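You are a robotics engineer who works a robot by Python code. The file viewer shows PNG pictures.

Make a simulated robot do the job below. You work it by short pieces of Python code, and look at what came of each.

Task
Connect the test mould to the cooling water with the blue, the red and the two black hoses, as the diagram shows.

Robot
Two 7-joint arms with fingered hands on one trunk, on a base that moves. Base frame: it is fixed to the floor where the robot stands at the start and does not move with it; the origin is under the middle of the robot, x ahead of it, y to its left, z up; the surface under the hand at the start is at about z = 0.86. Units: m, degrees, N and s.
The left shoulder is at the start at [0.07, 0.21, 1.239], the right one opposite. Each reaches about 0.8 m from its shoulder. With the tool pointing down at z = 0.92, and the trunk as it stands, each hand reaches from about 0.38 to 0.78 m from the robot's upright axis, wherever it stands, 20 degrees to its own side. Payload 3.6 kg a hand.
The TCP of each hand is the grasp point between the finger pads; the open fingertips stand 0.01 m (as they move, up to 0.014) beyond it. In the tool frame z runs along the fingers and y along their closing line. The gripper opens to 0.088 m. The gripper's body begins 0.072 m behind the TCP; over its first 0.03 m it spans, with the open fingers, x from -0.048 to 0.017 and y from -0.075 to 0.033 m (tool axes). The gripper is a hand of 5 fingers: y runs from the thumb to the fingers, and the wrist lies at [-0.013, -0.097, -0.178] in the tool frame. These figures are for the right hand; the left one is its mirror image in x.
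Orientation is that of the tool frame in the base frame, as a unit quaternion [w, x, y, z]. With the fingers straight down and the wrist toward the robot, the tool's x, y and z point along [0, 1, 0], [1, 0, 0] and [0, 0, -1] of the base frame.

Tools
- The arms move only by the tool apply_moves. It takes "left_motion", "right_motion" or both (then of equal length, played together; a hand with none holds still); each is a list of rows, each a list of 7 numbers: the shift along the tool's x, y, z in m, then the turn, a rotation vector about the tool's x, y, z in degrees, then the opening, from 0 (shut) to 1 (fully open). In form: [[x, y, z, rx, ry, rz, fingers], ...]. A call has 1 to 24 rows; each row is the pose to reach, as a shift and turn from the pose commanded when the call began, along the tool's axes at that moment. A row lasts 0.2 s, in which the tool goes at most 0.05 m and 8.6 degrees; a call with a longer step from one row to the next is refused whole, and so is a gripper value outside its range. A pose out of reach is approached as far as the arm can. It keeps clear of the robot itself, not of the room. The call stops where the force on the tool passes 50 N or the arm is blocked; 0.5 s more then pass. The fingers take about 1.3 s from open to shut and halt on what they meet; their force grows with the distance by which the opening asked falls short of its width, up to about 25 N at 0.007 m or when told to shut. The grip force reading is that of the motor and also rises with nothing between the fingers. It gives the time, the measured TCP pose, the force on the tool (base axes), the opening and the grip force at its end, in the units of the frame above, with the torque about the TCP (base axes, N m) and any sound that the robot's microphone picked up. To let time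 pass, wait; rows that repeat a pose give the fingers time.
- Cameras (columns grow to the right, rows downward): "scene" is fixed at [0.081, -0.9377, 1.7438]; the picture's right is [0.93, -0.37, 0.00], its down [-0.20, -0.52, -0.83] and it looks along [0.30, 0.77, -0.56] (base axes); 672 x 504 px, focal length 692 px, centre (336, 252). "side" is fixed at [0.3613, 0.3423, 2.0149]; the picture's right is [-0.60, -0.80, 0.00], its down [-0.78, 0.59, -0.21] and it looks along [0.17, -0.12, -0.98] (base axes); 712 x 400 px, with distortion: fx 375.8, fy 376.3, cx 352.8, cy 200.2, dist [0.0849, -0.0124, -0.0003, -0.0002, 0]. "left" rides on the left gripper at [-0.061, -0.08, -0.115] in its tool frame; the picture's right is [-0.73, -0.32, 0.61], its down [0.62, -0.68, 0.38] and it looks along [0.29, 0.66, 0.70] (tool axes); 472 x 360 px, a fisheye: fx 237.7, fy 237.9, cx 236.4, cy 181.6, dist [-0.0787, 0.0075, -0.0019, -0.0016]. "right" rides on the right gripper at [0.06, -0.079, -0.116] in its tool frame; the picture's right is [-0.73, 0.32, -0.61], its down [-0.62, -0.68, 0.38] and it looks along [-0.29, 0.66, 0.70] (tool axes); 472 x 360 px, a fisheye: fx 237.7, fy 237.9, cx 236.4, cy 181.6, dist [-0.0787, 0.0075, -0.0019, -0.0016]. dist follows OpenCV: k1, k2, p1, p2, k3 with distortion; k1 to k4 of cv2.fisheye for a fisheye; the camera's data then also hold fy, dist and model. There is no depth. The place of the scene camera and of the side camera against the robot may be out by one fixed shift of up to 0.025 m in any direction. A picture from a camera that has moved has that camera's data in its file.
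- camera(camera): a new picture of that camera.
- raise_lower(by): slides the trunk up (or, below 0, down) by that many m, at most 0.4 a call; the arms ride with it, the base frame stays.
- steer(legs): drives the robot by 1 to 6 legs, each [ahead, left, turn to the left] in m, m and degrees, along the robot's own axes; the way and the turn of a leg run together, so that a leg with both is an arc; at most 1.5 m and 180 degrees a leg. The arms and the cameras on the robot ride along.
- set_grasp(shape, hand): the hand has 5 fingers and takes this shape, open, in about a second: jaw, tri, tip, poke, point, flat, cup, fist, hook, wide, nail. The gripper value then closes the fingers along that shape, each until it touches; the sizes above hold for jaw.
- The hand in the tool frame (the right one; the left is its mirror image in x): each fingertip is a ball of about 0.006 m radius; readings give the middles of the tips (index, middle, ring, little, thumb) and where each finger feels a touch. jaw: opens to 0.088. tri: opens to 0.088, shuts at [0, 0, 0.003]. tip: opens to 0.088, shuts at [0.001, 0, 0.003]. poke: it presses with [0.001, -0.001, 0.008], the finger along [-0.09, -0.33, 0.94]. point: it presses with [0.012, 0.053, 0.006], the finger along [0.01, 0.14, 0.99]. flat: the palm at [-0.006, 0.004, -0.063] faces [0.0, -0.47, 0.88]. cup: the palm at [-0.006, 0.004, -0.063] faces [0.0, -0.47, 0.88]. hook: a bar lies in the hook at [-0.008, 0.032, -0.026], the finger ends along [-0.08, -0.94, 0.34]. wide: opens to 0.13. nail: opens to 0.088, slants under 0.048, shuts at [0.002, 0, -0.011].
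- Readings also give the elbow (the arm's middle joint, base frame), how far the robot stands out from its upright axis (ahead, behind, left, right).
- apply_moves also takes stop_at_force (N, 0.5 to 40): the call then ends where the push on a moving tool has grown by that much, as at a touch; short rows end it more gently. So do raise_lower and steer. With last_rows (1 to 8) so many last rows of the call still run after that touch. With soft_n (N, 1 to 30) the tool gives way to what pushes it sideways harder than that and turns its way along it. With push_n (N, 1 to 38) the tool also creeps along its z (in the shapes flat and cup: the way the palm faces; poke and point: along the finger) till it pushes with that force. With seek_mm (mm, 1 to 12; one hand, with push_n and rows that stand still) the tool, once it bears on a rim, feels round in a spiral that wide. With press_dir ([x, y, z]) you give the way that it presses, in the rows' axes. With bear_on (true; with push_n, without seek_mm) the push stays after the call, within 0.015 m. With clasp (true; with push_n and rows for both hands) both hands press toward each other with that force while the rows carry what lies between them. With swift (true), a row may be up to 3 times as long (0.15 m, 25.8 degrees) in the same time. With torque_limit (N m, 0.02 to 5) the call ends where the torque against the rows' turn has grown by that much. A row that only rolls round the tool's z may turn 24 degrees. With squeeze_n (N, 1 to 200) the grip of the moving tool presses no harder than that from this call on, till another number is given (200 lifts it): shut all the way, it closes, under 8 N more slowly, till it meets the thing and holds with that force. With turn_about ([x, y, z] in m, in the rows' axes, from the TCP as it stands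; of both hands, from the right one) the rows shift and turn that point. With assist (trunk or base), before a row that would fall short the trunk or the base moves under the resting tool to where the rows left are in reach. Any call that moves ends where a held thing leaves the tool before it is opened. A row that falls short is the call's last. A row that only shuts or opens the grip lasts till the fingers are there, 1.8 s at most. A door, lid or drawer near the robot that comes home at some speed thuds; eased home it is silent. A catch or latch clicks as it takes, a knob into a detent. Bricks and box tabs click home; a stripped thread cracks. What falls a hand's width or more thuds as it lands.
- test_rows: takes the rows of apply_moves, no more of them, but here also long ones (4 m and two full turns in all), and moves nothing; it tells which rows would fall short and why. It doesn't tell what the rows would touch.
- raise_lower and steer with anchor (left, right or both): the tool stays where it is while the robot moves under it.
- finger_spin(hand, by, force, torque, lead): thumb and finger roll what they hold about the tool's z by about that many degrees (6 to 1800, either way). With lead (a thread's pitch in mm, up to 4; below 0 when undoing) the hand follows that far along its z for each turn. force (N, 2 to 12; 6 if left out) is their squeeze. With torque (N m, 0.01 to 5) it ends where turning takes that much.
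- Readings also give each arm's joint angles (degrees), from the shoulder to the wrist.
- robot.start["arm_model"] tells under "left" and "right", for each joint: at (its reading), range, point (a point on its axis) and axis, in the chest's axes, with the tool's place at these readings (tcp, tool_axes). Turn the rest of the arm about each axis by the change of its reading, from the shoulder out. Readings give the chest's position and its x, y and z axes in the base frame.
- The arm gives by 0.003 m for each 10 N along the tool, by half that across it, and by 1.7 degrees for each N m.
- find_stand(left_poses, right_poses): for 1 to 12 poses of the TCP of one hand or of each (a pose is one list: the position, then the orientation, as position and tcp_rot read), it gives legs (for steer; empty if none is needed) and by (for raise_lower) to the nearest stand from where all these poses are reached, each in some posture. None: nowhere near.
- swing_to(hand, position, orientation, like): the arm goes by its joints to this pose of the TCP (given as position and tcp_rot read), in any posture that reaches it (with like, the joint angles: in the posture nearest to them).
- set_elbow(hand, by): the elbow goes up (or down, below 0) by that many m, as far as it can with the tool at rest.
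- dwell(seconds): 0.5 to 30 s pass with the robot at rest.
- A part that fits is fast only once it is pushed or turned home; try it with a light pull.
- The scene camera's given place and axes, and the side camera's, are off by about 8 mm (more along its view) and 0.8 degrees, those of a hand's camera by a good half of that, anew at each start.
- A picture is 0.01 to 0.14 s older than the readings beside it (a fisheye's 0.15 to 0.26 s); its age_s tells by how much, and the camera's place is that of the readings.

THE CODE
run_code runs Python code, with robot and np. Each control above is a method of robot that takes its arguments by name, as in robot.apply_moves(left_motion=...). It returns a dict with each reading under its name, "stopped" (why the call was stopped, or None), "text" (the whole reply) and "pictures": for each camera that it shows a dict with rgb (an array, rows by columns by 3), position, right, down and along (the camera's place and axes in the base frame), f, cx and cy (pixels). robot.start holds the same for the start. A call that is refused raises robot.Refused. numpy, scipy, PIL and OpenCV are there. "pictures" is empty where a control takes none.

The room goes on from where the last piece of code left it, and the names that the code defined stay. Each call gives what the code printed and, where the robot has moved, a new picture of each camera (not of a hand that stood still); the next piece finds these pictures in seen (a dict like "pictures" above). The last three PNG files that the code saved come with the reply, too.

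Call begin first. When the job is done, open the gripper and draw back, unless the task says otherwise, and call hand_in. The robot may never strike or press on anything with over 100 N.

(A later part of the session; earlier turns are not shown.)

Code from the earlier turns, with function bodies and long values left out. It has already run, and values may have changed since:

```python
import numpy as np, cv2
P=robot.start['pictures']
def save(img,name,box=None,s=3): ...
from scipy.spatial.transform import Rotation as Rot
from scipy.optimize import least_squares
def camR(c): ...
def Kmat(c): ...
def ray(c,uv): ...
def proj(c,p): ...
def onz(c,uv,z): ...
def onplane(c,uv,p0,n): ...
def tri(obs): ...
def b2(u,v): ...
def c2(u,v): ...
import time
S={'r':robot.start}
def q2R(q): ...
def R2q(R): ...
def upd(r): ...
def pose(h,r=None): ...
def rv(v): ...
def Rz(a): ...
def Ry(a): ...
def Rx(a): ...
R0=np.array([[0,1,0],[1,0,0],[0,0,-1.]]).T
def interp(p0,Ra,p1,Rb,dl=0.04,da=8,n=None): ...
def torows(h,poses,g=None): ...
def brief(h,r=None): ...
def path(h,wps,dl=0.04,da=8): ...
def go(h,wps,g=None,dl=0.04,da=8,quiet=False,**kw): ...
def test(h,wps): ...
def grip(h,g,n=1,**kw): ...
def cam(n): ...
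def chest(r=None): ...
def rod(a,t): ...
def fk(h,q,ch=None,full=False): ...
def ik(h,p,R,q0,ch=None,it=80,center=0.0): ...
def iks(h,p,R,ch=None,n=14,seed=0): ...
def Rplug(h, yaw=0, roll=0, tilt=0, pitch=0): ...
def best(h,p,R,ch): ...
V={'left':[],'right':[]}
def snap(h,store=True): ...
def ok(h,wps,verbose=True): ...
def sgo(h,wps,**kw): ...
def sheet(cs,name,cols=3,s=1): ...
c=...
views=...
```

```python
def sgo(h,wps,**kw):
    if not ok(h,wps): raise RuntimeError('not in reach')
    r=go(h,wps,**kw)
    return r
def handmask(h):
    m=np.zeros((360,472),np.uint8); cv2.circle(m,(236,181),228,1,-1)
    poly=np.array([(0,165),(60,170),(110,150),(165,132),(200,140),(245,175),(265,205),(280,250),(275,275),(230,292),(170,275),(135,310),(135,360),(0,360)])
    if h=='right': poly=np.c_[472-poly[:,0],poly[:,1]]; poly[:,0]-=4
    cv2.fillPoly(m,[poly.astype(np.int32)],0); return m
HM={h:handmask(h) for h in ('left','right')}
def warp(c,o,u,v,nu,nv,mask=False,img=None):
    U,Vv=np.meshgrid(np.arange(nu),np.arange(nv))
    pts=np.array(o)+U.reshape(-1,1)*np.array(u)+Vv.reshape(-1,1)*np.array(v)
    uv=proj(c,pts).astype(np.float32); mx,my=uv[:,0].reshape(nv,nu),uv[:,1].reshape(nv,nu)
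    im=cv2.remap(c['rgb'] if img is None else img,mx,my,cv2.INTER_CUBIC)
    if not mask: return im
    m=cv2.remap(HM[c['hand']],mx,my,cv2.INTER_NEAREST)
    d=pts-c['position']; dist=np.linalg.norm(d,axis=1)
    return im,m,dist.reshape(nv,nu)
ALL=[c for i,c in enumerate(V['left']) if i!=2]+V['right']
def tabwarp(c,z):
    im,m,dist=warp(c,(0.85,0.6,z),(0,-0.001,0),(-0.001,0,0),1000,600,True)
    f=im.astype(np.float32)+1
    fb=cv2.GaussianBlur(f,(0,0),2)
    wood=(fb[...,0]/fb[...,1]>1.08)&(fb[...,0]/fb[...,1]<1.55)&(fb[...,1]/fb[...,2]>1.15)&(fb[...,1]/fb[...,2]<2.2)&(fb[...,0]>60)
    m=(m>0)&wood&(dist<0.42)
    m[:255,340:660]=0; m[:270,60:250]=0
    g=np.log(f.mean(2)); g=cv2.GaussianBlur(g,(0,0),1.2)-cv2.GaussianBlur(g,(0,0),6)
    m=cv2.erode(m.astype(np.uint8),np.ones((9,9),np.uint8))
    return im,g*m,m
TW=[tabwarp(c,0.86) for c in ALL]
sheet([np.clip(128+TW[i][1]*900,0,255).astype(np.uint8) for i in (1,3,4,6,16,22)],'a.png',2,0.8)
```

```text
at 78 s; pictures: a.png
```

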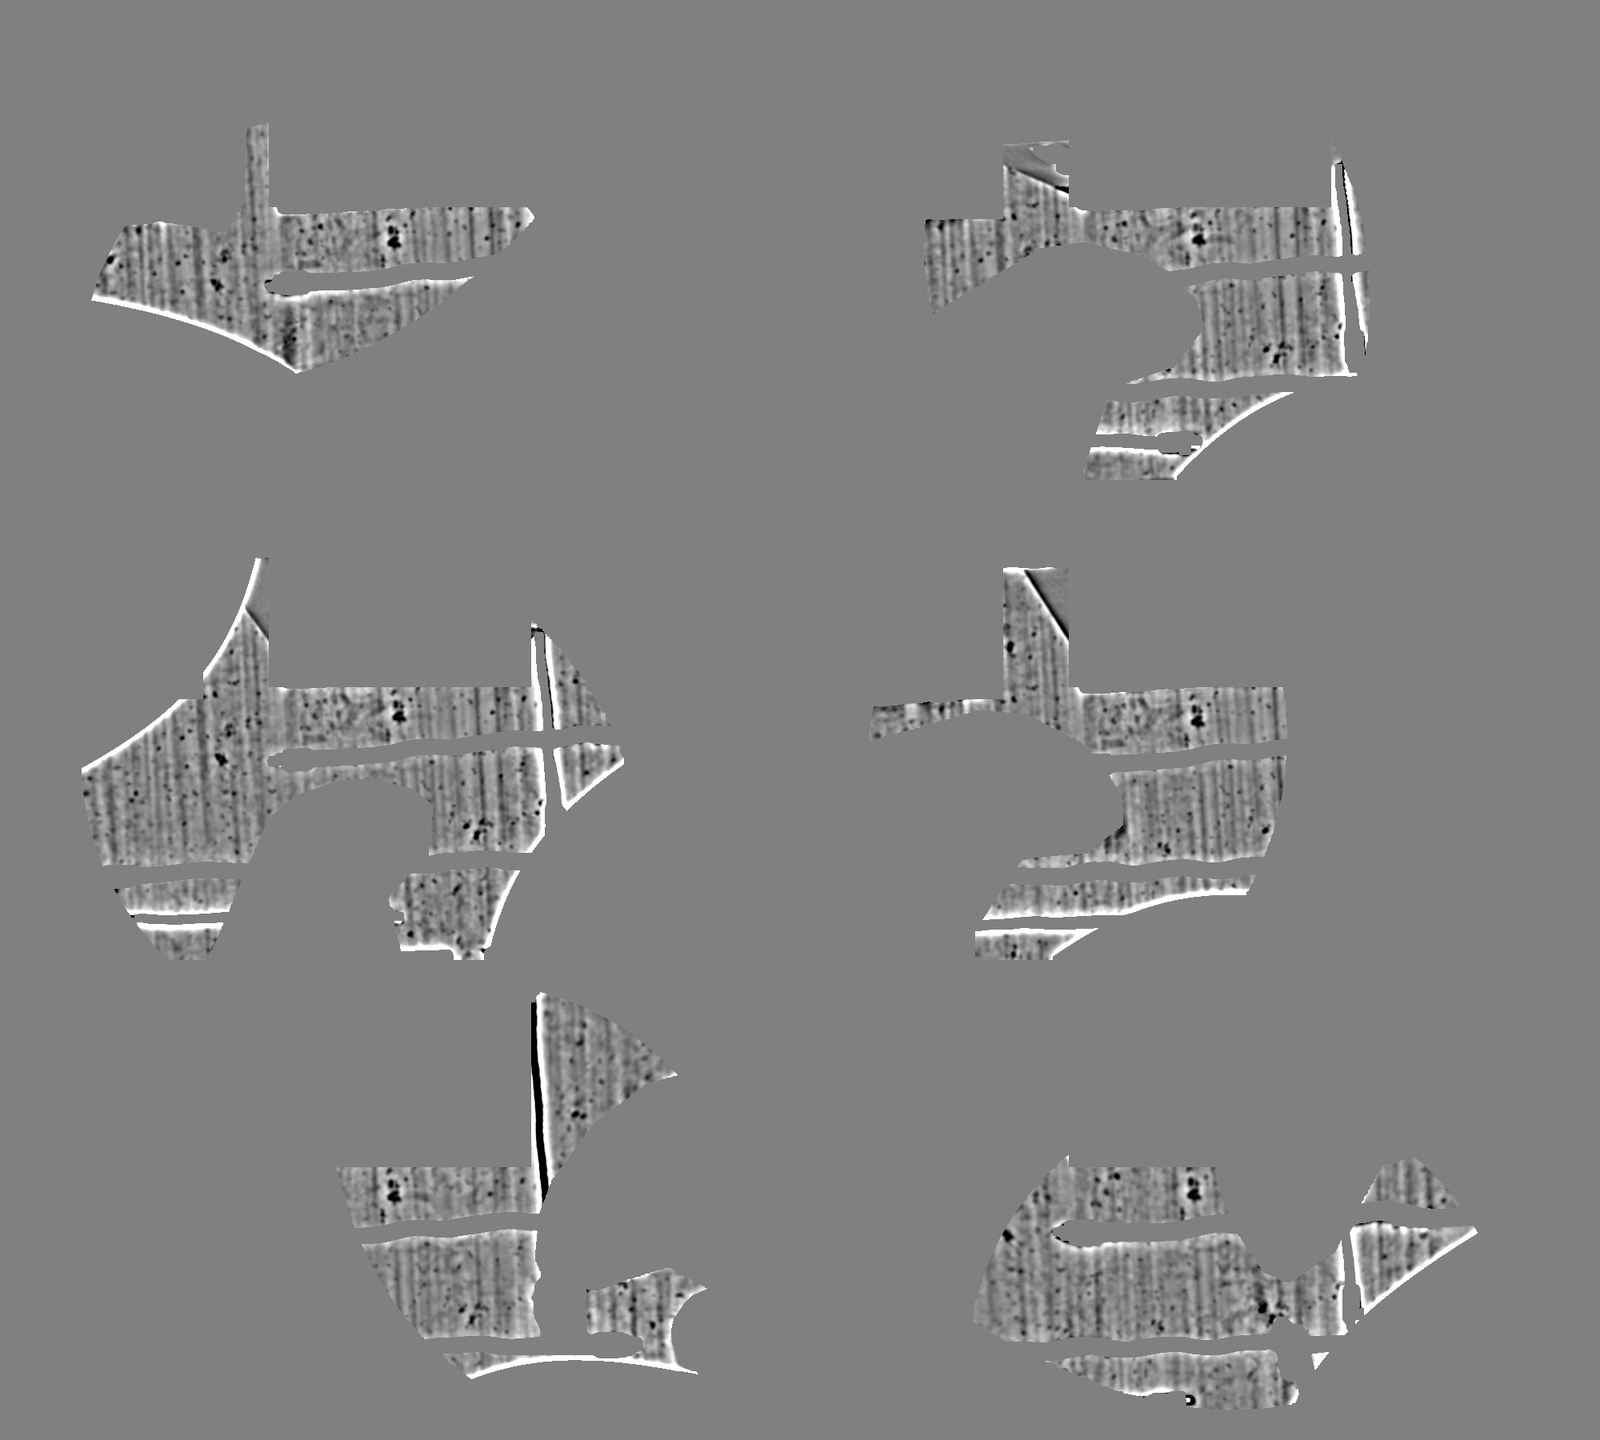

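```python
def tabwarp(c,z):
    im,m,dist=warp(c,(0.85,0.6,z),(0,-0.001,0),(-0.001,0,0),1000,600,True)
    f=im.astype(np.float32)+1
    fb=cv2.GaussianBlur(f,(0,0),2)
    wood=(fb[...,0]/fb[...,1]>1.08)&(fb[...,0]/fb[...,1]<1.55)&(fb[...,1]/fb[...,2]>1.15)&(fb[...,1]/fb[...,2]<2.2)&(fb[...,0]>70)
    m=(m>0)&wood&(dist<0.42)
    m[:262,240:720]=0; m[:280,60:250]=0; m[590:]=0
    m=cv2.erode(m.astype(np.uint8),np.ones((9,9),np.uint8)); mf=m.astype(np.float32)
    g=np.log(f.mean(2)); g=cv2.GaussianBlur(g*mf,(0,0),1.2)/(cv2.GaussianBlur(mf,(0,0),1.2)+1e-4)-cv2.GaussianBlur(g*mf,(0,0),5)/(cv2.GaussianBlur(mf,(0,0),5)+1e-4)
    return im,(g*mf).astype(np.float32),m
def subpix(r,j,i):
    def f(a,b,c): 
        d=a-2*b+c; return 0 if abs(d)<1e-9 else 0.5*(a-c)/d
    return j+f(r[i,j-1],r[i,j],r[i,j+1]),i+f(r[i-1,j],r[i,j],r[i+1,j])
def tracks(cs,z,W=16,Sr=14,thr=0.72):
    TW=[tabwarp(c,z) for c in cs]
    ME=[cv2.erode(t[2],np.ones((2*W-3,2*W-3),np.uint8)) for t in TW]
    out=[]
    for v in range(W+Sr,600-W-Sr,22):
        for u in range(W+Sr,1000-W-Sr,22):
            ids=[i for i in range(len(cs)) if ME[i][v,u]]
            if len(ids)<3: continue
            P3=np.array([0.85-v*0.001,0.6-u*0.001,z])
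            ref=min(ids,key=lambda i:np.linalg.norm(cs[i]['position']-P3))
            T=TW[ref][1][v-W:v+W+1,u-W:u+W+1]
            gy,gx=np.gradient(T); ev=np.linalg.eigvalsh([[np.mean(gx*gx),np.mean(gx*gy)],[np.mean(gx*gy),np.mean(gy*gy)]])
            if ev[0]<1.5e-5: continue
            obs=[(ref,proj(cs[ref],P3))]
            for i in ids:
                if i==ref: continue
                r=cv2.matchTemplate(TW[i][1][v-W-Sr:v+W+Sr+1,u-W-Sr:u+W+Sr+1],T,cv2.TM_CCOEFF_NORMED)
                a,b=np.unravel_index(r.argmax(),r.shape)
                if r[a,b]<thr or a in(0,2*Sr) or b in (0,2*Sr): continue
                du,dv=subpix(r,b,a); du-=Sr; dv-=Sr
                obs.append((i,proj(cs[i],P3+[-dv*0.001,-du*0.001,0])))
            if len(obs)>=3: out.append((P3,obs))
    return out
TR=tracks(ALL,0.86); print(len(TR),sum(len(o) for p,o in TR))
# rough ports
l=V['left']
def s3(u,v): return ((u+.5)/3-.5,(v+.5)/3-.5)
def sh(u,v): return (u%472,v%360)
PO={'1':[(l[1],s3(913,492)),(l[7],sh(306,412)),(l[5],sh(849,48))],'2':[(l[1],s3(1027,386)),(l[3],s3(561,373)),(l[7],sh(398,423))],'3':[(l[1],s3(1123,290)),(l[3],s3(788,283))],
'4':[(l[1],s3(1037,534)),(l[7],sh(349,459)),(l[5],sh(845,109))],'5':[(l[1],s3(1130,443)),(l[3],s3(777,411))],'6':[(l[1],s3(1205,361)),(l[3],s3(968,357))],
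'D':[(l[10],sh(307,823)),(l[11],sh(815,822)),(l[9],sh(1202,511))],'R':[(l[10],sh(395,817)),(l[11],sh(878,900)),(l[9],sh(1268,476))]}
PORT={}
for k,o in PO.items():
    p,e=tri(o); PORT[k]=p; print(k,p,e)
```

```text
196 1242
1 [0.6122 0.1908 0.9533] [0.0018 0.0052 0.0054]
2 [0.5946 0.1294 0.9712] [0.0037 0.0017 0.0033]
3 [0.6008 0.0709 0.9678] [0.002 0.002]
4 [0.6047 0.1566 0.895 ] [0.0039 0.0049 0.0055]
5 [0.5977 0.1005 0.9045] [0.0018 0.0018]
6 [0.6013 0.0404 0.9044] [0.002 0.002]
D [0.5834 0.5066 0.9141] [0.0012 0.0035 0.0023]
R [0.5869 0.4284 0.9174] [0.0018 0.0036 0.0022]
at 78 s; pictures: none, as the robot has not moved
```

```python
NOM={}
for h in ('left','right'):
    NOM[h]=(np.mean([c['tR'].T@(c['position']-c['tp']) for c in V[h]],0),Rot.from_matrix([c['tR'].T@camR(c) for c in V[h]]).mean().as_matrix())
    print(h,NOM[h][0],np.std([c['tR'].T@(c['position']-c['tp']) for c in V[h]],0))
NOM={'left':(np.array([-0.0607,-0.0794,-0.1154]),NOM['left'][1]),'right':(NOM['right'][0],NOM['right'][1])}
def setcam(c,p,R):
    d=dict(c); d['position']=p; d['right'],d['down'],d['along']=R.T; return d
def toolpose(c,w=0.5):
    # tool pose from the camera data, blended with the TCP reading
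    n,N=NOM[c['hand']]; R=camR(c)@N.T; 
    R=c['tR']@Rot.from_rotvec(w*Rot.from_matrix(c['tR'].T@R).as_rotvec()).as_matrix()
    p=(c['position']-camR(c)@N.T@n)*w+(1-w)*c['tp']
    return p,R
def loc(c,uv): 
    o,d=ray(c,uv); return camR(c).T@d
def ba(cs,TR,PT,w=0.5,sp=0.0006,sr=0.08,x0=None):
    n=len(cs); tp=[toolpose(c,w) for c in cs]
    vi=np.array([i for p,o in TR for i,uv in o]); ti=np.array([k for k,(p,o) in enumerate(TR) for _ in o]); dl=np.array([loc(cs[i],uv) for p,o in TR for i,uv in o])
    keys=list(PT); pv=np.array([i for k in keys for i,uv in PT[k]],int); pk=np.array([j for j,k in enumerate(keys) for _ in PT[k]],int); pd=np.array([loc(cs[i],uv) for k in keys for i,uv in PT[k]])
    hs=[0 if c['hand']=='left' else 1 for c in cs]
    def cams(x):
        Ps=[];Rs=[]; dR=Rot.from_rotvec(np.radians(x[13:13+6*n].reshape(n,6)[:,3:])).as_matrix(); E=[rv(x[3:6]),rv(x[9:12])]
        for i,c in enumerate(cs):
            nn,N=NOM[c['hand']]; R=tp[i][1]@dR[i]; p=tp[i][0]+x[13+6*i:16+6*i]*1e-3
            Ps.append(p+R@(nn+x[6*hs[i]:6*hs[i]+3]*1e-3)); Rs.append(R@E[hs[i]]@N)
        return np.array(Ps),np.array(Rs)
    def res(x,parts=False):
        Ps,Rs=cams(x); d=np.einsum('nij,nj->ni',Rs[vi],dl); t=(0.86+x[12]*1e-3-Ps[vi,2])/d[:,2]; X=Ps[vi]+d*t[:,None]
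        wt=np.abs(d[:,2])**.5/t; w2=wt**2
        M=np.array([np.bincount(ti,X[:,k]*w2)/np.bincount(ti,w2) for k in range(2)]).T
        r1=((X[:,:2]-M[ti])*wt[:,None]*238/0.4).ravel()
        Q=x[13+6*n:].reshape(-1,3)*1e-3; e=np.einsum('nji,nj->ni',Rs[pv],Q[pk]-Ps[pv]); e/=np.linalg.norm(e,axis=1)[:,None]
        r2=((e-pd)*238/0.3).ravel()
        pr=x[13:13+6*n].reshape(n,6)
        r3=np.r_[(pr[:,:3]*1e-3/sp).ravel(),(pr[:,3:]/sr).ravel(),x[:3]/5,x[6:9]/5,x[3:6]/0.6,x[9:12]/0.6]
        if parts: return r1,r2,r3
        rob=lambda r:np.sign(r)*np.sqrt(2*4*(np.sqrt(1+r*r/4)-1))
        return np.r_[rob(r1),rob(r2),r3]
    x=np.r_[np.zeros(13+6*n),np.array([PORT[k] for k in keys]).ravel()*1e3]
    s=least_squares(res,x,max_nfev=25); x=s.x
    r1,r2,r3=res(x,True); pr=x[13:13+6*n].reshape(n,6)
    cov=np.linalg.inv(s.jac.T@s.jac); sd_=np.sqrt(np.diag(cov))
    print('w',w,'cost',round(s.cost),'px',np.median(np.abs(r1))*0.4,np.median(np.abs(r2))*0.3,'pose noise',pr.std(0))
    print(' L',x[:6],'\n R',x[6:12],'\n z',x[12],'sd',sd_[:13].round(2))
    Ps,Rs=cams(x)
    return x,[setcam(c,Ps[i],Rs[i]) for i,c in enumerate(cs)],{k:x[13+6*n:].reshape(-1,3)[j]*1e-3 for j,k in enumerate(keys)}
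idx={id(c):i for i,c in enumerate(ALL)}
PT={k:[(idx[id(c)],uv) for c,uv in o] for k,o in PO.items()}
t0=time.time()
for w in (0,1,0.5):
    X,CS,PP=ba(ALL,TR,PT,w)
print(PP,time.time()-t0)
```

```text
left [-0.0605 -0.0794 -0.1153] [0.0007 0.001  0.001 ]
right [ 0.0598 -0.0787 -0.1172] [0.0005 0.0008 0.0006]
w 0 cost 386 px 0.07690560485110476 0.1962489846196449 pose noise [0.5177 0.2811 0.5743 0.037  0.0505 0.0476]
 L [ 0.9293  2.4922 -6.8219 -0.0976  0.3695  0.4851] 
 R [ 0.7066  2.4399  0.9235  0.6945 -0.2507 -0.3351] 
 z 0.16777976364374242 sd [0.28 0.37 0.58 0.04 0.04 0.05 0.29 0.38 0.61 0.04 0.04 0.05 0.54]
w 1 cost 391 px 0.07508826995093769 0.20719850324356884 pose noise [0.5418 0.589  0.6271 0.0359 0.0445 0.0349]
 L [ 1.0751  1.7765 -7.1075 -0.1757  0.2961  0.4008] 
 R [ 0.9728  2.213   0.4519  0.6726 -0.3175 -0.4171] 
 z 0.7554826002283412 sd [0.28 0.37 0.58 0.04 0.04 0.05 0.29 0.38 0.6  0.04 0.04 0.05 0.54]
w 0.5 cost 371 px 0.0753735132094014 0.18766550614173275 pose noise [0.4569 0.343  0.4693 0.0267 0.038  0.0325]
 L [ 1.002   2.1349 -6.9654 -0.1365  0.3328  0.443 ] 
 R [ 0.8401  2.3262  0.6874  0.6835 -0.2841 -0.3761] 
 z 0.4623162940780119 sd [0.28 0.37 0.58 0.04 0.04 0.05 0.29 0.38 0.6  0.04 0.04 0.05 0.54]
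{'1': array([0.6006, 0.1926, 0.9724]), '2': array([0.5972, 0.1311, 0.9783]), '3': array([0.6013, 0.0725, 0.9765]), '4': array([0.6008, 0.161 , 0.9083]), '5': array([0.5995, 0.1023, 0.913 ]), '6': array([0.6024, 0.0428, 0.9128]), 'D': array([0.5781, 0.5056, 0.9314]), 'R': array([0.5846, 0.4316, 0.928 ])} 7.193390369415283
at 78 s; pictures: none, as the robot has not moved
```

```python
PORT=dict(PP)
def faceax(yaw):
    a=Rz(yaw)@[1,0,0]; return a,Rz(yaw)@[0,-1,0],np.array([0,0,-1.])
FY={k:2.0 for k in PORT}
def portpatch(c,k,half=0.018,s=0.0003):
    a,u,v=faceax(FY[k]); n=int(2*half/s); o=PORT[k]-u*half-v*half
    im,m,d=warp(c,o,u*s,v*s,n,n,True); return im,m,o,u*s,v*s
rows=[];vis={}
for k in PORT:
    ims=[];vis[k]=[]
    for i,c in enumerate(CS):
        d=PORT[k]-c['position']; dist=np.linalg.norm(d)
        if dist>0.27 or d[0]/dist<0.35: continue
        im,m,o,u,v=portpatch(c,k)
        if m[25:-25,25:-25].min()==0: continue
        im=im.copy(); cv2.drawMarker(im,(60,60),(0,255,0),0,10); cv2.putText(im,str(i),(2,115),0,0.4,(255,255,255)); ims.append(im); vis[k].append(i)
    while len(ims)<13: ims.append(np.zeros((120,120,3),np.uint8))
    rows.append(np.hstack(ims[:13]))
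save(np.vstack(rows),'a.png',None,1)
```

```text
at 78 s; pictures: a.png
```

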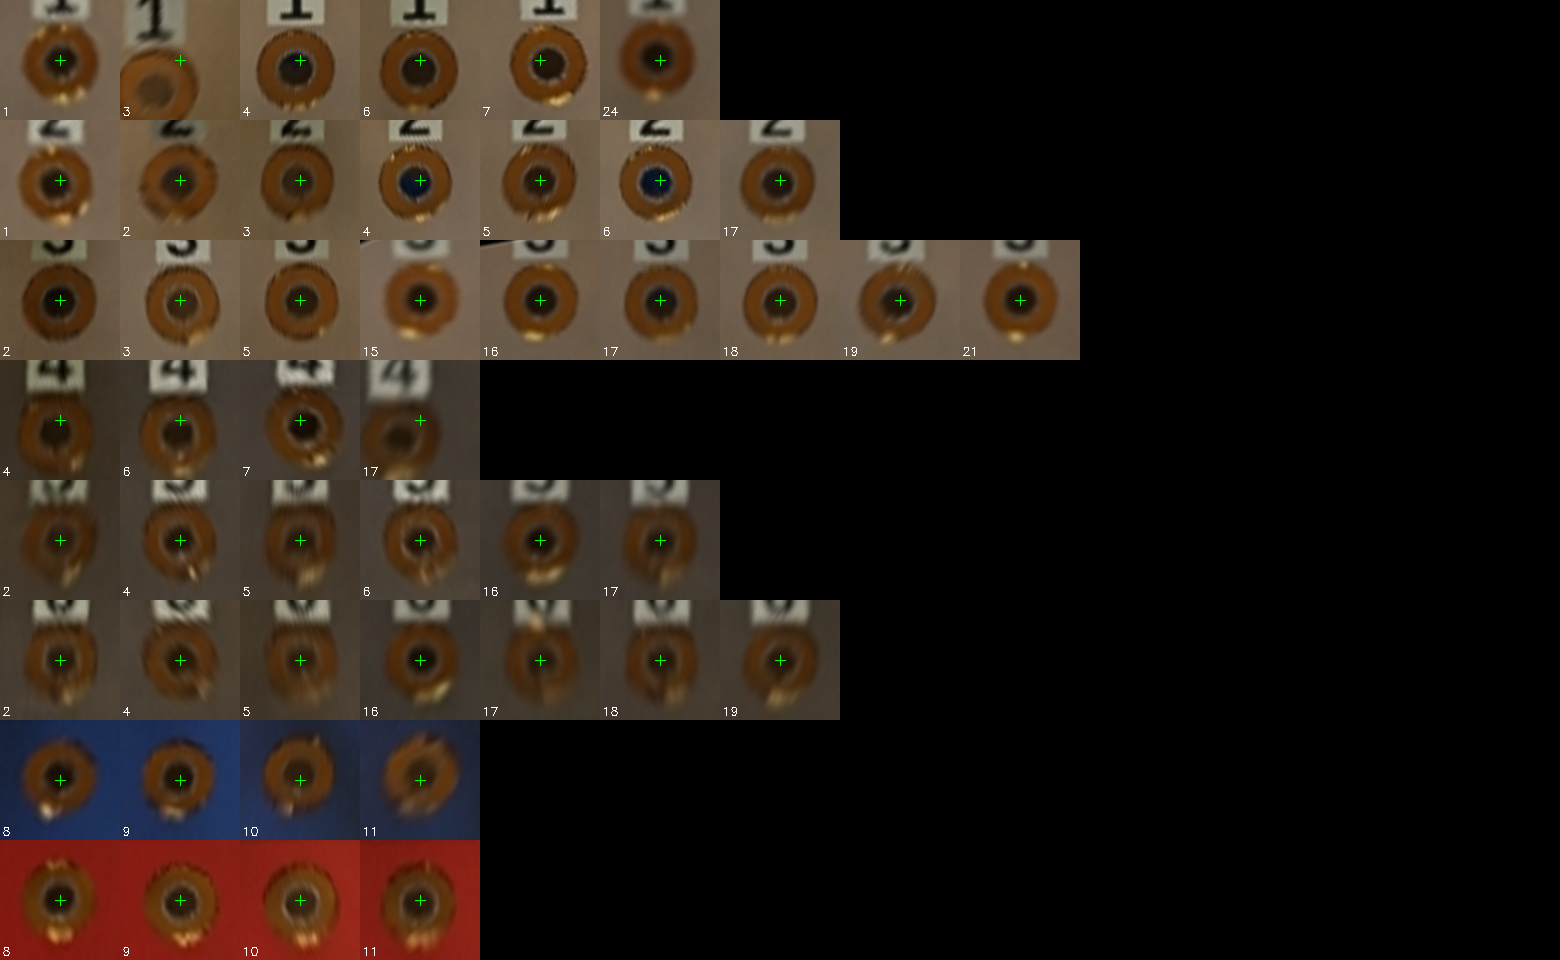

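```python
def detport(c,k):
    s=0.0003; im,m,o,u,v=portpatch(c,k,0.027,s); f=im.astype(np.float32)+3
    W=46; yy,xx=np.mgrid[-W:W+1,-W:W+1]; rr=np.hypot(xx,yy)*s
    if k=='R': g=f[...,1]/f[...,0]; T=(rr<0.011)*1.0
    else: g=(f[...,0]-f[...,2])/(f[...,0]+f[...,2]); T=((rr<0.011)&(rr>0.005))*1.0 if k!='D' else (rr<0.011)*1.0
    T=cv2.GaussianBlur(T.astype(np.float32),(0,0),3)
    r=cv2.matchTemplate(g.astype(np.float32),T,cv2.TM_CCOEFF_NORMED); a,b=np.unravel_index(r[1:-1,1:-1].argmax(),r[1:-1,1:-1].shape)
    du,dv=subpix(r,b+1,a+1); p=o+(du+W)*u+(dv+W)*v
    return proj(c,p),r.max(),p
for it in range(2):
    PT={}
    for k in PORT:
        PT[k]=[]
        for i,c in enumerate(CS):
            d=PORT[k]-c['position']; dist=np.linalg.norm(d)
            if dist>0.3 or d[0]/dist<0.35: continue
            if portpatch(c,k)[1][22:-22,22:-22].min()==0: continue
            uv,sc_,p=detport(c,k)
            if sc_>0.6: PT[k].append((i,uv))
    if it==0: TR=tracks(CS,0.8604,Sr=6)
    X,CS,PORT=ba(ALL,TR,PT,0.5)
    for k in PORT: print(k,PORT[k],len(PT[k]),np.round([np.linalg.norm(proj(CS[i],PORT[k])-uv) for i,uv in PT[k]],1))
```

```text
w 0.5 cost 178 px 0.06757155847525179 0.050104421397288657 pose noise [0.4019 0.321  0.4198 0.0292 0.0286 0.0358]
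 L [ 1.1234  2.0796 -7.0284 -0.1424  0.3255  0.4605] 
 R [ 0.7515  2.2486  0.7375  0.6811 -0.2709 -0.3832] 
 z 0.516364880187415 sd [0.27 0.36 0.58 0.04 0.04 0.05 0.29 0.38 0.6  0.04 0.04 0.05 0.54]
1 [0.5954 0.1923 0.9761] 6 [0.1 0.2 0.3 0.1 0.2 0.1]
2 [0.5979 0.1322 0.9766] 8 [0.2 0.  0.  0.  0.2 0.1 0.2 0.2]
3 [0.6008 0.0723 0.9766] 9 [0.2 0.3 0.  0.2 0.2 0.1 0.2 0.2 0. ]
4 [0.5967 0.1624 0.9124] 4 [0.2 0.1 0.  0.3]
5 [0.5995 0.1024 0.9126] 7 [0.1 0.  0.1 0.  0.1 0.2 0. ]
6 [0.6023 0.0425 0.9128] 9 [0.1 0.1 0.2 0.2 0.1 0.2 0.1 0.1 0.1]
D [0.5793 0.5067 0.9307] 4 [0.2 0.1 0.3 0.1]
R [0.5827 0.4319 0.93  ] 4 [0.1 0.1 0.1 0.1]
w 0.5 cost 177 px 0.06693116033888417 0.05278863187553812 pose noise [0.4041 0.3209 0.4189 0.0287 0.029  0.0356]
 L [ 1.1313  2.0765 -7.0231 -0.1431  0.3243  0.4603] 
 R [ 0.7444  2.2487  0.7466  0.6808 -0.2697 -0.3839] 
 z 0.5124985805591183 sd [0.27 0.36 0.58 0.04 0.04 0.05 0.29 0.38 0.6  0.04 0.04 0.05 0.54]
1 [0.5956 0.1923 0.9759] 5 [0.1 0.2 0.2 0.1 0.1]
2 [0.5979 0.1322 0.9766] 8 [0.2 0.  0.1 0.  0.3 0.1 0.2 0.2]
3 [0.6008 0.0723 0.9766] 9 [0.2 0.3 0.1 0.2 0.2 0.1 0.2 0.2 0. ]
4 [0.5967 0.1624 0.9123] 4 [0.2 0.1 0.1 0.2]
5 [0.5995 0.1024 0.9126] 7 [0.1 0.1 0.1 0.  0.1 0.2 0. ]
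6 [0.6023 0.0425 0.9128] 9 [0.1 0.1 0.2 0.2 0.1 0.2 0.1 0.  0.1]
D [0.5793 0.5067 0.9307] 4 [0.2 0.1 0.3 0.1]
R [0.5827 0.4319 0.9301] 4 [0.1 0.1 0.1 0.1]
at 78 s; pictures: none, as the robot has not moved
```

```python
ZT=0.8605
HE={}
for j,h in enumerate(('left','right')):
    nn,N=NOM[h]; HE[h]=(nn+X[6*j:6*j+3]*1e-3,rv(X[6*j+3:6*j+6])@N)
print(HE)
def cal(c):
    p,R=toolpose(c,0.5); n,N=HE[c['hand']]
    d=setcam(c,p+R@n,R@N); d['tp'],d['tR']=p,R; return d
def look(h): return cal(snap(h,False))
def gridview(c,cen,u,v,half=(0.04,0.04),s=0.0002,step=0.01,label=''):
    u=np.array(u,float);v=np.array(v,float); nu,nv=int(round(2*half[0]/s)),int(round(2*half[1]/s))
    im=warp(c,np.array(cen)-u*half[0]-v*half[1],u*s,v*s,nu,nv).copy()
    im=np.clip(255*(im/255.)**0.75,0,255).astype(np.uint8)
    for a in np.arange(-round(half[0]/step),round(half[0]/step)+1):
        for b in np.arange(-round(half[1]/step),round(half[1]/step)+1):
            x,y=int(round((half[0]+a*step)/s)),int(round((half[1]+b*step)/s))
            if a==0 and b==0: cv2.drawMarker(im,(x,y),(0,255,0),0,12)
            else: cv2.circle(im,(x,y),1,(0,255,255),-1)
    cv2.putText(im,label,(3,14),0,0.5,(255,255,255))
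    return im
def topview(c,xy,z=None,**k): return gridview(c,(xy[0],xy[1],ZT+0.008 if z is None else z),(0,-1,0),(-1,0,0),**k)
sheet([topview(CS[i],(0.495,0.215),label=str(i)) for i in (1,4,5,7,12,24)],'a.png',3,1.2)
a,u,v=faceax(2.6)
sheet([gridview(CS[i],PORT['2']+[0,-0.015,-0.03],u,v,(0.15,0.1),0.0005,label=str(i)) for i in (1,3)]+[gridview(CS[i],(PORT['D']+PORT['R'])/2,u,v,(0.15,0.1),0.0005,label=str(i)) for i in (8,9)],'b.png',2,1.2)
```

```text
{'left': (array([-0.0596, -0.0773, -0.1224]), array([[-0.7201,  0.6308,  0.289 ],
       [-0.3267, -0.6757,  0.6608],
       [ 0.6121,  0.3815,  0.6927]])), 'right': (array([ 0.0606, -0.0764, -0.1165]), array([[-0.7204, -0.6304, -0.2891],
       [ 0.3352, -0.6815,  0.6505],
       [-0.6071,  0.3718,  0.7023]]))}
at 78 s; pictures: a.png, b.png
```

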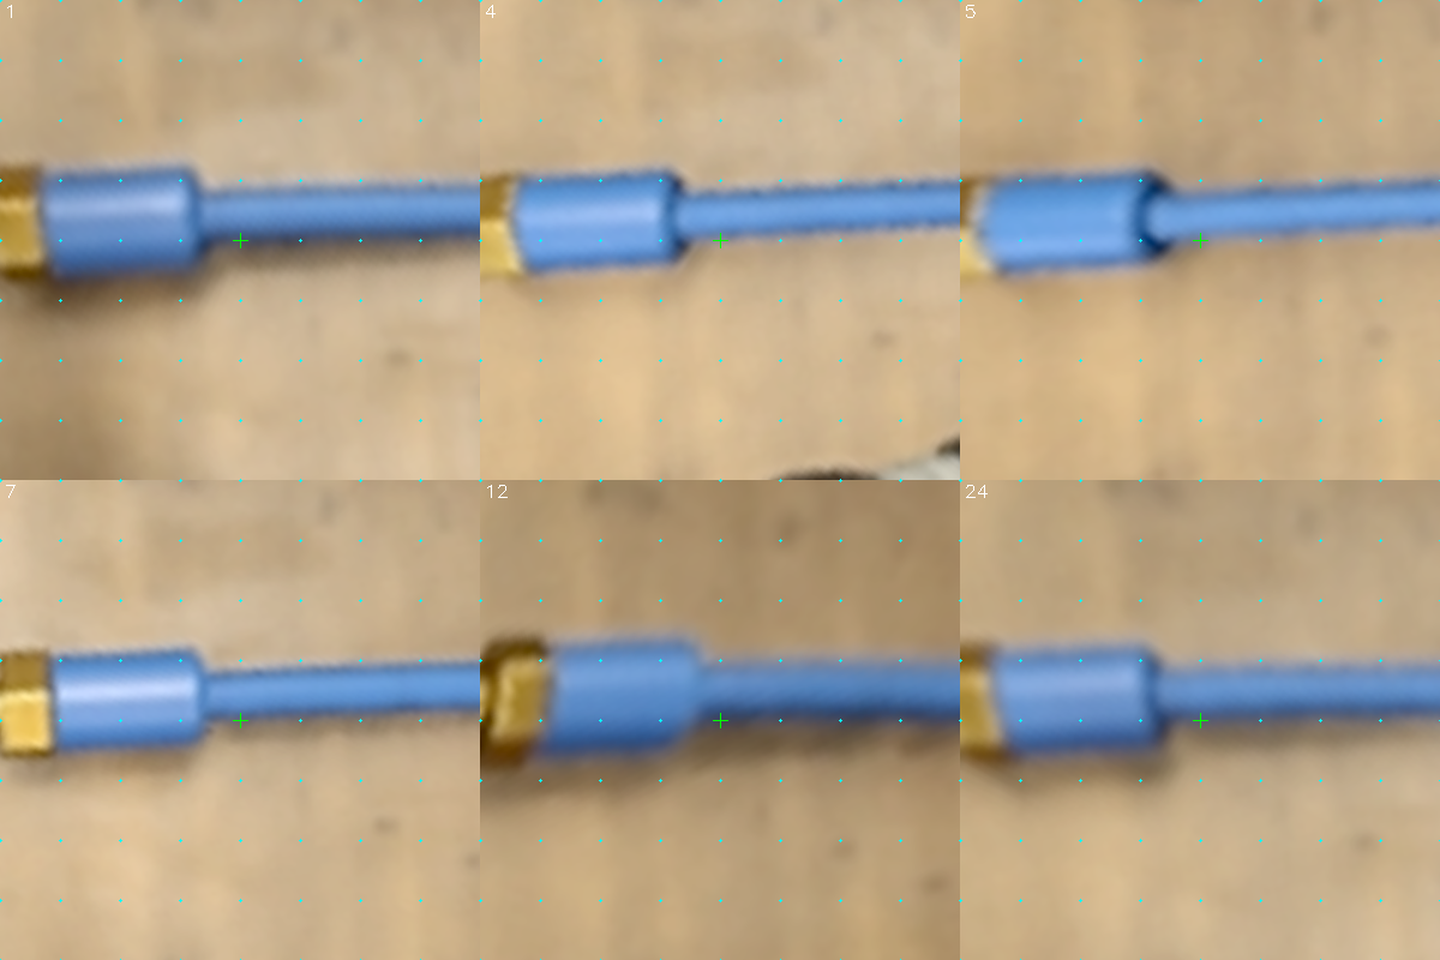

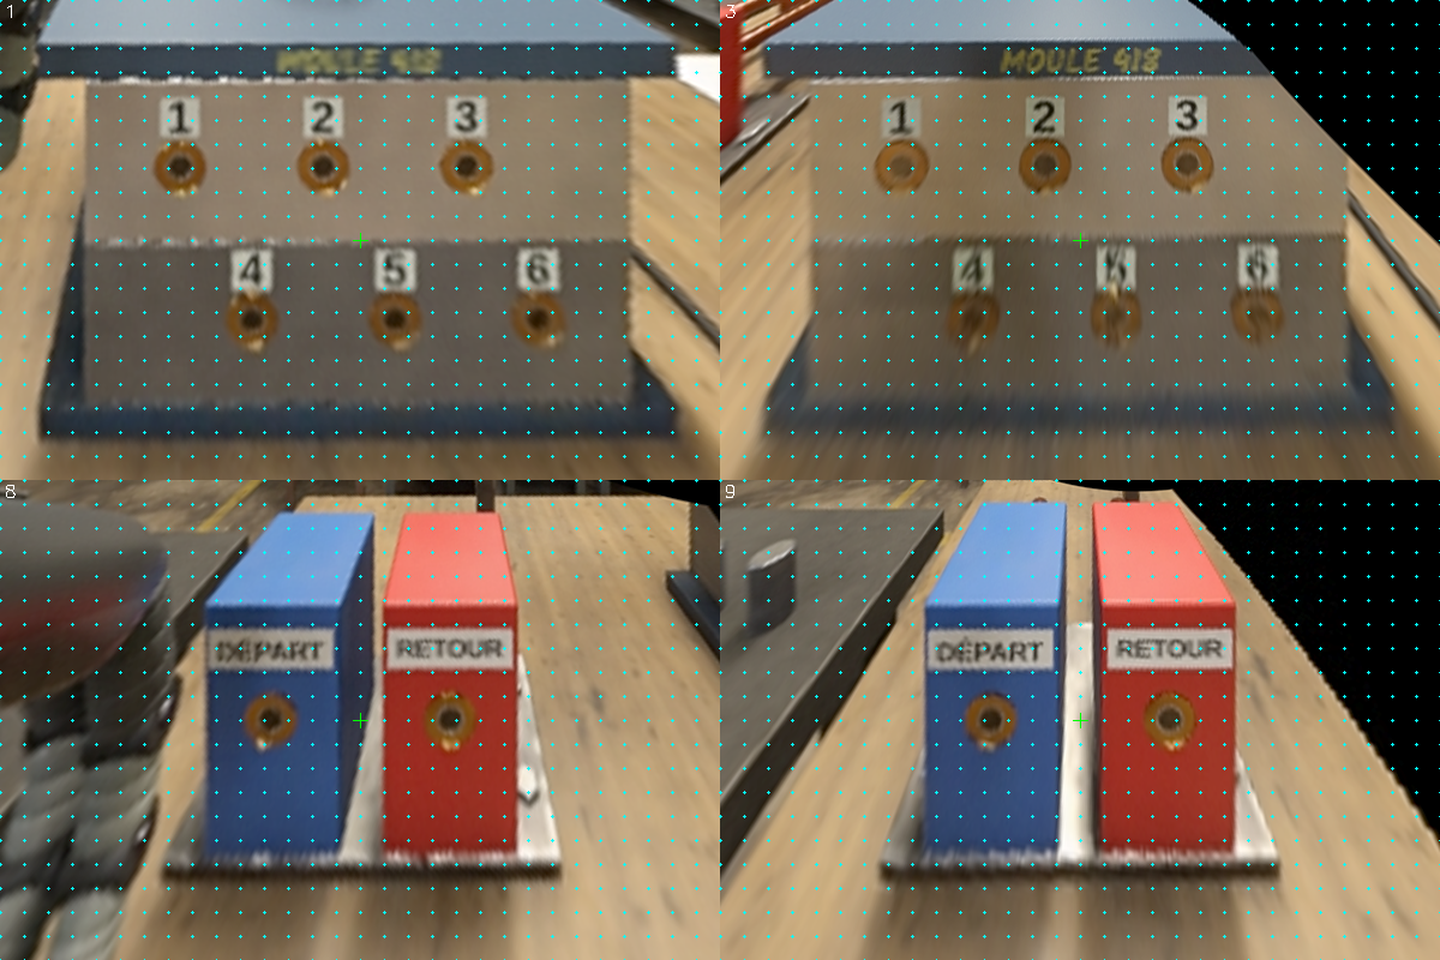

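```python
sheet([topview(CS[i],(0.4985,0.245),label=str(i),half=(0.04,0.025),s=0.00015) for i in (1,4,7,24)],'a.png',2,1.3)
# mosaic of the table from the fixed cameras
def tablemap(c,z=ZT+0.006,s=0.001,x0=0.88,y0=0.64,nx=680,ny=1080):
    im=warp(c,(x0,y0,z),(0,-s,0),(-s,0,0),ny,nx).copy()
    for x in np.arange(0.2,0.89,0.1):
        for y in np.arange(-0.4,0.61,0.1):
            q=(int(round((y0-y)/s)),int(round((x0-x)/s))); cv2.drawMarker(im,q,(0,255,255),0,7)
            if abs(x-0.8)<.01: cv2.putText(im,'%.1f'%y,(q[0]+3,q[1]-3),0,0.4,(255,255,255))
            if abs(y-0.6)<.01: cv2.putText(im,'%.1f'%x,(q[0]+3,q[1]+13),0,0.4,(255,255,0))
    return im
save(np.vstack([tablemap(P['side']),tablemap(P['scene'])]),'b.png',None,1)
```

```text
at 78 s; pictures: a.png, b.png
```

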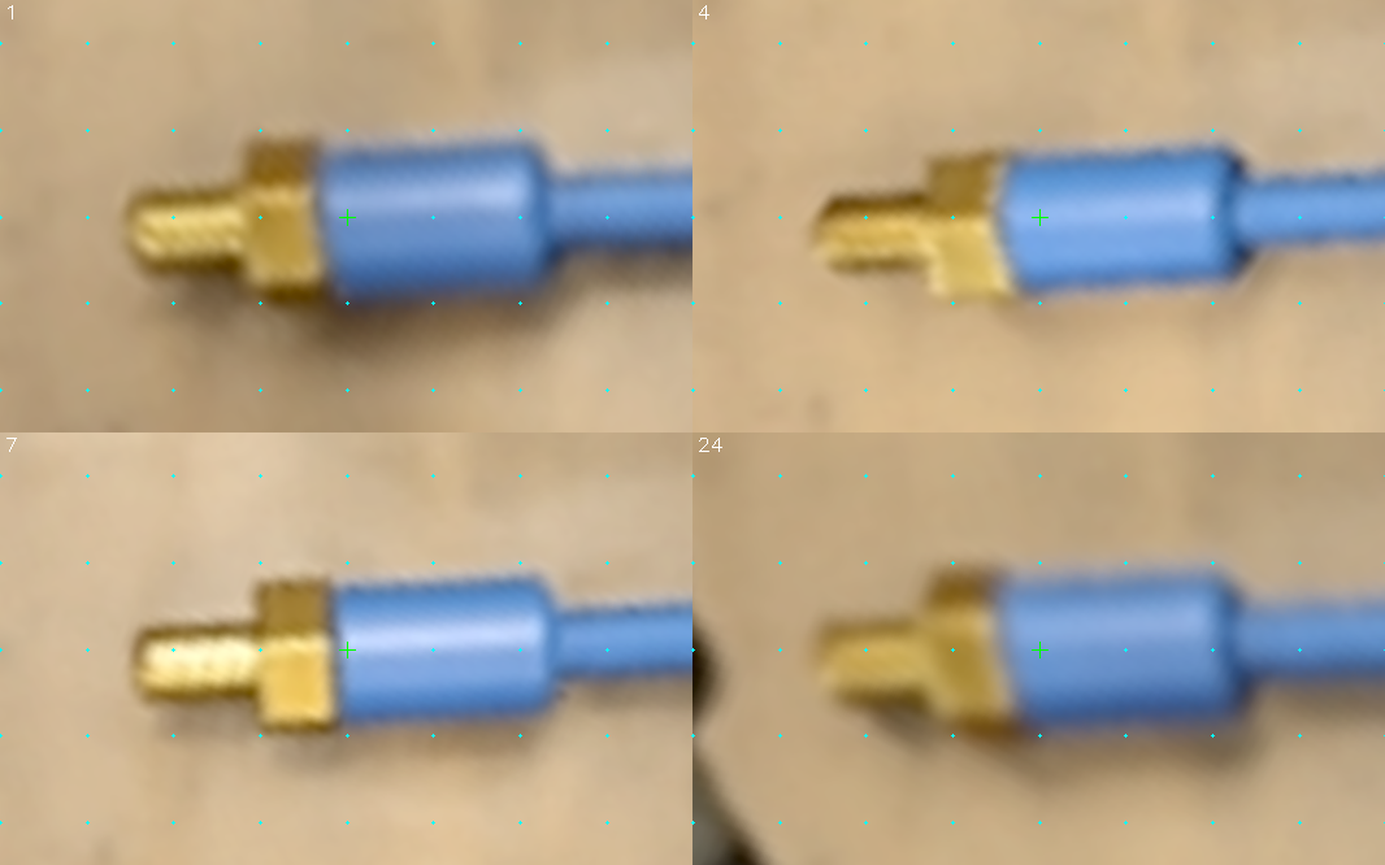

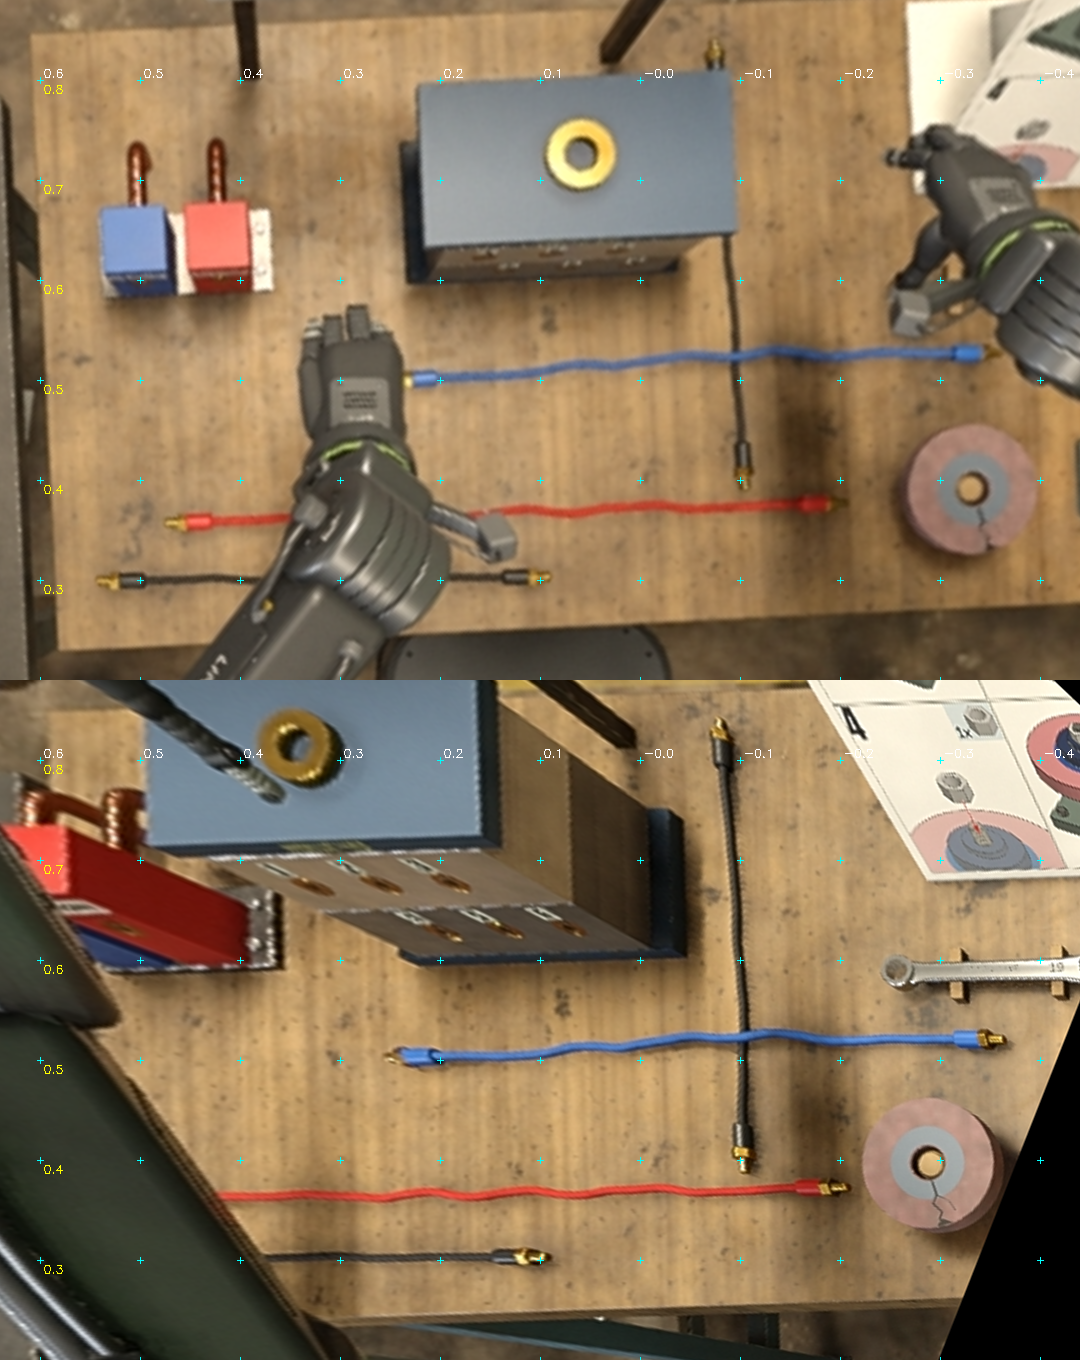

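```python
# refit the fixed cameras on table texture and known points
def fitfixed(c0,extra):
    c=dict(c0); c['position']=np.array(c0['position'])+[0,0.019,0]
    ref=np.zeros((600,1000),np.float32); wsum=np.zeros((600,1000),np.float32)
    for cc in CS:
        im,g,m=tabwarp(cc,ZT); ref+=g; wsum+=m
    ref/=np.maximum(wsum,1); ref=cv2.GaussianBlur(ref,(0,0),1.0)
    for Sr in (16,5):
        im=warp(c,(0.85,0.6,ZT),(0,-0.001,0),(-0.001,0,0),1000,600); g=np.log(im.astype(np.float32).mean(2)+1); g=cv2.GaussianBlur(g,(0,0),1.2)-cv2.GaussianBlur(g,(0,0),5)
        obs=list(extra); W=20; ME=cv2.erode((wsum>0).astype(np.uint8),np.ones((2*W,2*W),np.uint8))
        for v in range(40,560,15):
            for u in range(40,960,15):
                if not ME[v,u]: continue
                r=cv2.matchTemplate(g[v-W-Sr:v+W+Sr+1,u-W-Sr:u+W+Sr+1],ref[v-W:v+W+1,u-W:u+W+1],cv2.TM_CCOEFF_NORMED)
                a,b=np.unravel_index(r.argmax(),r.shape)
                if r[a,b]<0.62 or a in(0,2*Sr) or b in (0,2*Sr): continue
                du,dv=subpix(r,b,a); P3=np.array([0.85-v*0.001,0.6-u*0.001,ZT]); obs.append((P3,proj(c,P3+[-(dv-Sr)*.001,-(du-Sr)*.001,0])))
        P3=np.array([o[0] for o in obs]); UV=np.array([o[1] for o in obs])
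        mk=lambda x:setcam(c0,np.array(c0['position'])+x[:3]*1e-3,rv(x[3:])@camR(c0))
        s=least_squares(lambda x:np.r_[(proj(mk(x),P3)-UV).ravel(),x[:3]/25,x[3:]/1.5],np.array([0,19.,0,0,0,0]),loss='soft_l1',f_scale=0.5)
        c=mk(s.x); print(len(obs),s.x,np.median(np.abs(s.fun)),s.fun[:2*len(extra)].round(1))
    return c
a,u,v=faceax(2.6); mid=(PORT['2']+PORT['5'])/2; mid[2]=1.0286
FL=mid-u*0.132; FR=mid+u*0.132
FIX={'scene':fitfixed(P['scene'],[(FL,b2(603,130)),(FR,b2(825,366)),(PORT['1'],b2(641,246)),(PORT['3'],b2(735,354)),(PORT['6'],b2(754,476)),(PORT['R'],b2(484,134))]),
     'side':fitfixed(P['side'],[(FL,c2(578,642)),(FR,c2(832,440))])}
def fixed(n,c=None):
    c=c or cam(n); d=dict(FIX[n]); d['rgb']=c['rgb']; return d
def chest_at(bx,by,th,z): return (np.array([bx,by,z]),Rz(th))
for by,bx,th in ((0.35,0,0),(0.35,0.05,0),(0.35,0.05,15),(0.35,0.05,-10),(0.28,0.05,0)):
  for z in (1.24,1.32):
    ch=chest_at(bx,by,th,z)
    print((bx,by,th,z),{k:[round(best('right',PORT[k]-[0.022,0,0],Rplug('right',2.6,ro,6),ch)[0]) for ro in (35,50,65)] for k in 'DR'})
```

```text
496 [11.5809 20.9202 -1.1273 -0.1815 -0.2585  0.912 ] 0.05704319534365254 [ 0.1 -0.8 -1.6 -1.7  0.3  0.7  0.2 -0.   0.  -0.1 -0.2 -0.6]
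486 [11.6633 20.93   -1.0312 -0.1834 -0.254   0.9122] 0.043804658879111 [ 0.1 -0.8 -1.6 -1.7  0.3  0.7  0.2  0.   0.  -0.1 -0.2 -0.6]
465 [-0.7308 25.6876 -4.3773 -0.4372  0.1168  0.1239] 0.04560330983571248 [-0.7  0.3  0.7 -0.3]
465 [-0.9575 25.6474 -4.3625 -0.4345  0.1057  0.1208] 0.04147751258592791 [-0.7  0.3  0.7 -0.3]
(0, 0.35, 0, 1.24) {'D': [3, 16, 25], 'R': [15, 26, 35]}
(0, 0.35, 0, 1.32) {'D': [-99, 11, 19], 'R': [16, 26, 33]}
(0.05, 0.35, 0, 1.24) {'D': [9, 20, 30], 'R': [18, 28, 38]}
(0.05, 0.35, 0, 1.32) {'D': [7, 18, 27], 'R': [19, 29, 39]}
(0.05, 0.35, 15, 1.24) {'D': [19, 28, 39], 'R': [20, 28, 39]}
(0.05, 0.35, 15, 1.32) {'D': [20, 30, 43], 'R': [22, 31, 43]}
(0.05, 0.35, -10, 1.24) {'D': [-99, 6, 15], 'R': [9, 19, 28]}
(0.05, 0.35, -10, 1.32) {'D': [-99, 2, 11], 'R': [7, 17, 25]}
(0.05, 0.28, 0, 1.24) {'D': [-99, 7, 17], 'R': [10, 21, 31]}
(0.05, 0.28, 0, 1.32) {'D': [-99, 2, 12], 'R': [8, 19, 27]}
at 78 s; pictures: none, as the robot has not moved
```

```python
sgo('right',[((0.48,-0.05,1.05),Rplug('right',100,0,0)),((0.47,-0.2,1.08),Rplug('right',100,0,0))])
brief('left')
def bestq(h,p,R,ch=None):
    return best(h,p,R,ch or chest())
sgo('left',[((0.46,0.28,1.02),Rplug('left',-100,0,0)),((0.47,0.36,1.05),Rplug('left',-50,20,0)),((0.44,0.42,1.08),Rplug('left',0,28,0))])
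c1=look('left'); 
print(ok('left',[((0.38,0.42,1.08),Rplug('left',35,30,0))]))
save(c1['rgb'],'a.png',None,2.5)
```

```text
right t 81.1 p [ 0.4711 -0.1979  1.0821] F [0.6, 0.2, -0.2] T [-0.02, -0.01, 0.01] w 0.0237 gf 0.1 J [98.0, 62.5, -114.6, 128.1, -134.8, 56.8, -108.4] stop: None
   err 0.0032 0.28
left t 81.1 p [0.4213 0.2466 0.9803] F [-0.2, 0.5, -0.7] T [0.0, 0.01, -0.01] w 0.0258 gf 0.0 J [105.4, 67.0, -144.9, 116.8, -111.3, 14.7, -172.2] stop: None
left t 86.2 p [0.4403 0.4228 1.0781] F [0.2, 0.0, 0.3] T [0.01, -0.03, 0.0] w 0.0258 gf 0.1 J [102.6, 79.6, -114.7, 103.4, -98.9, 80.9, -65.2] stop: None
   err 0.0034 0.39
NOT OK: left hand would fall short: row 1 (row 1: joint 3, 6 at its end (1 is at the shoulder); short by 0.025 m and 14.0 degrees; another posture of the arm reaches the last pose; with assist the robot looks for a place from which the rows are in reach)
False
at 87 s; pictures: scene, right, left, side, a.png
```

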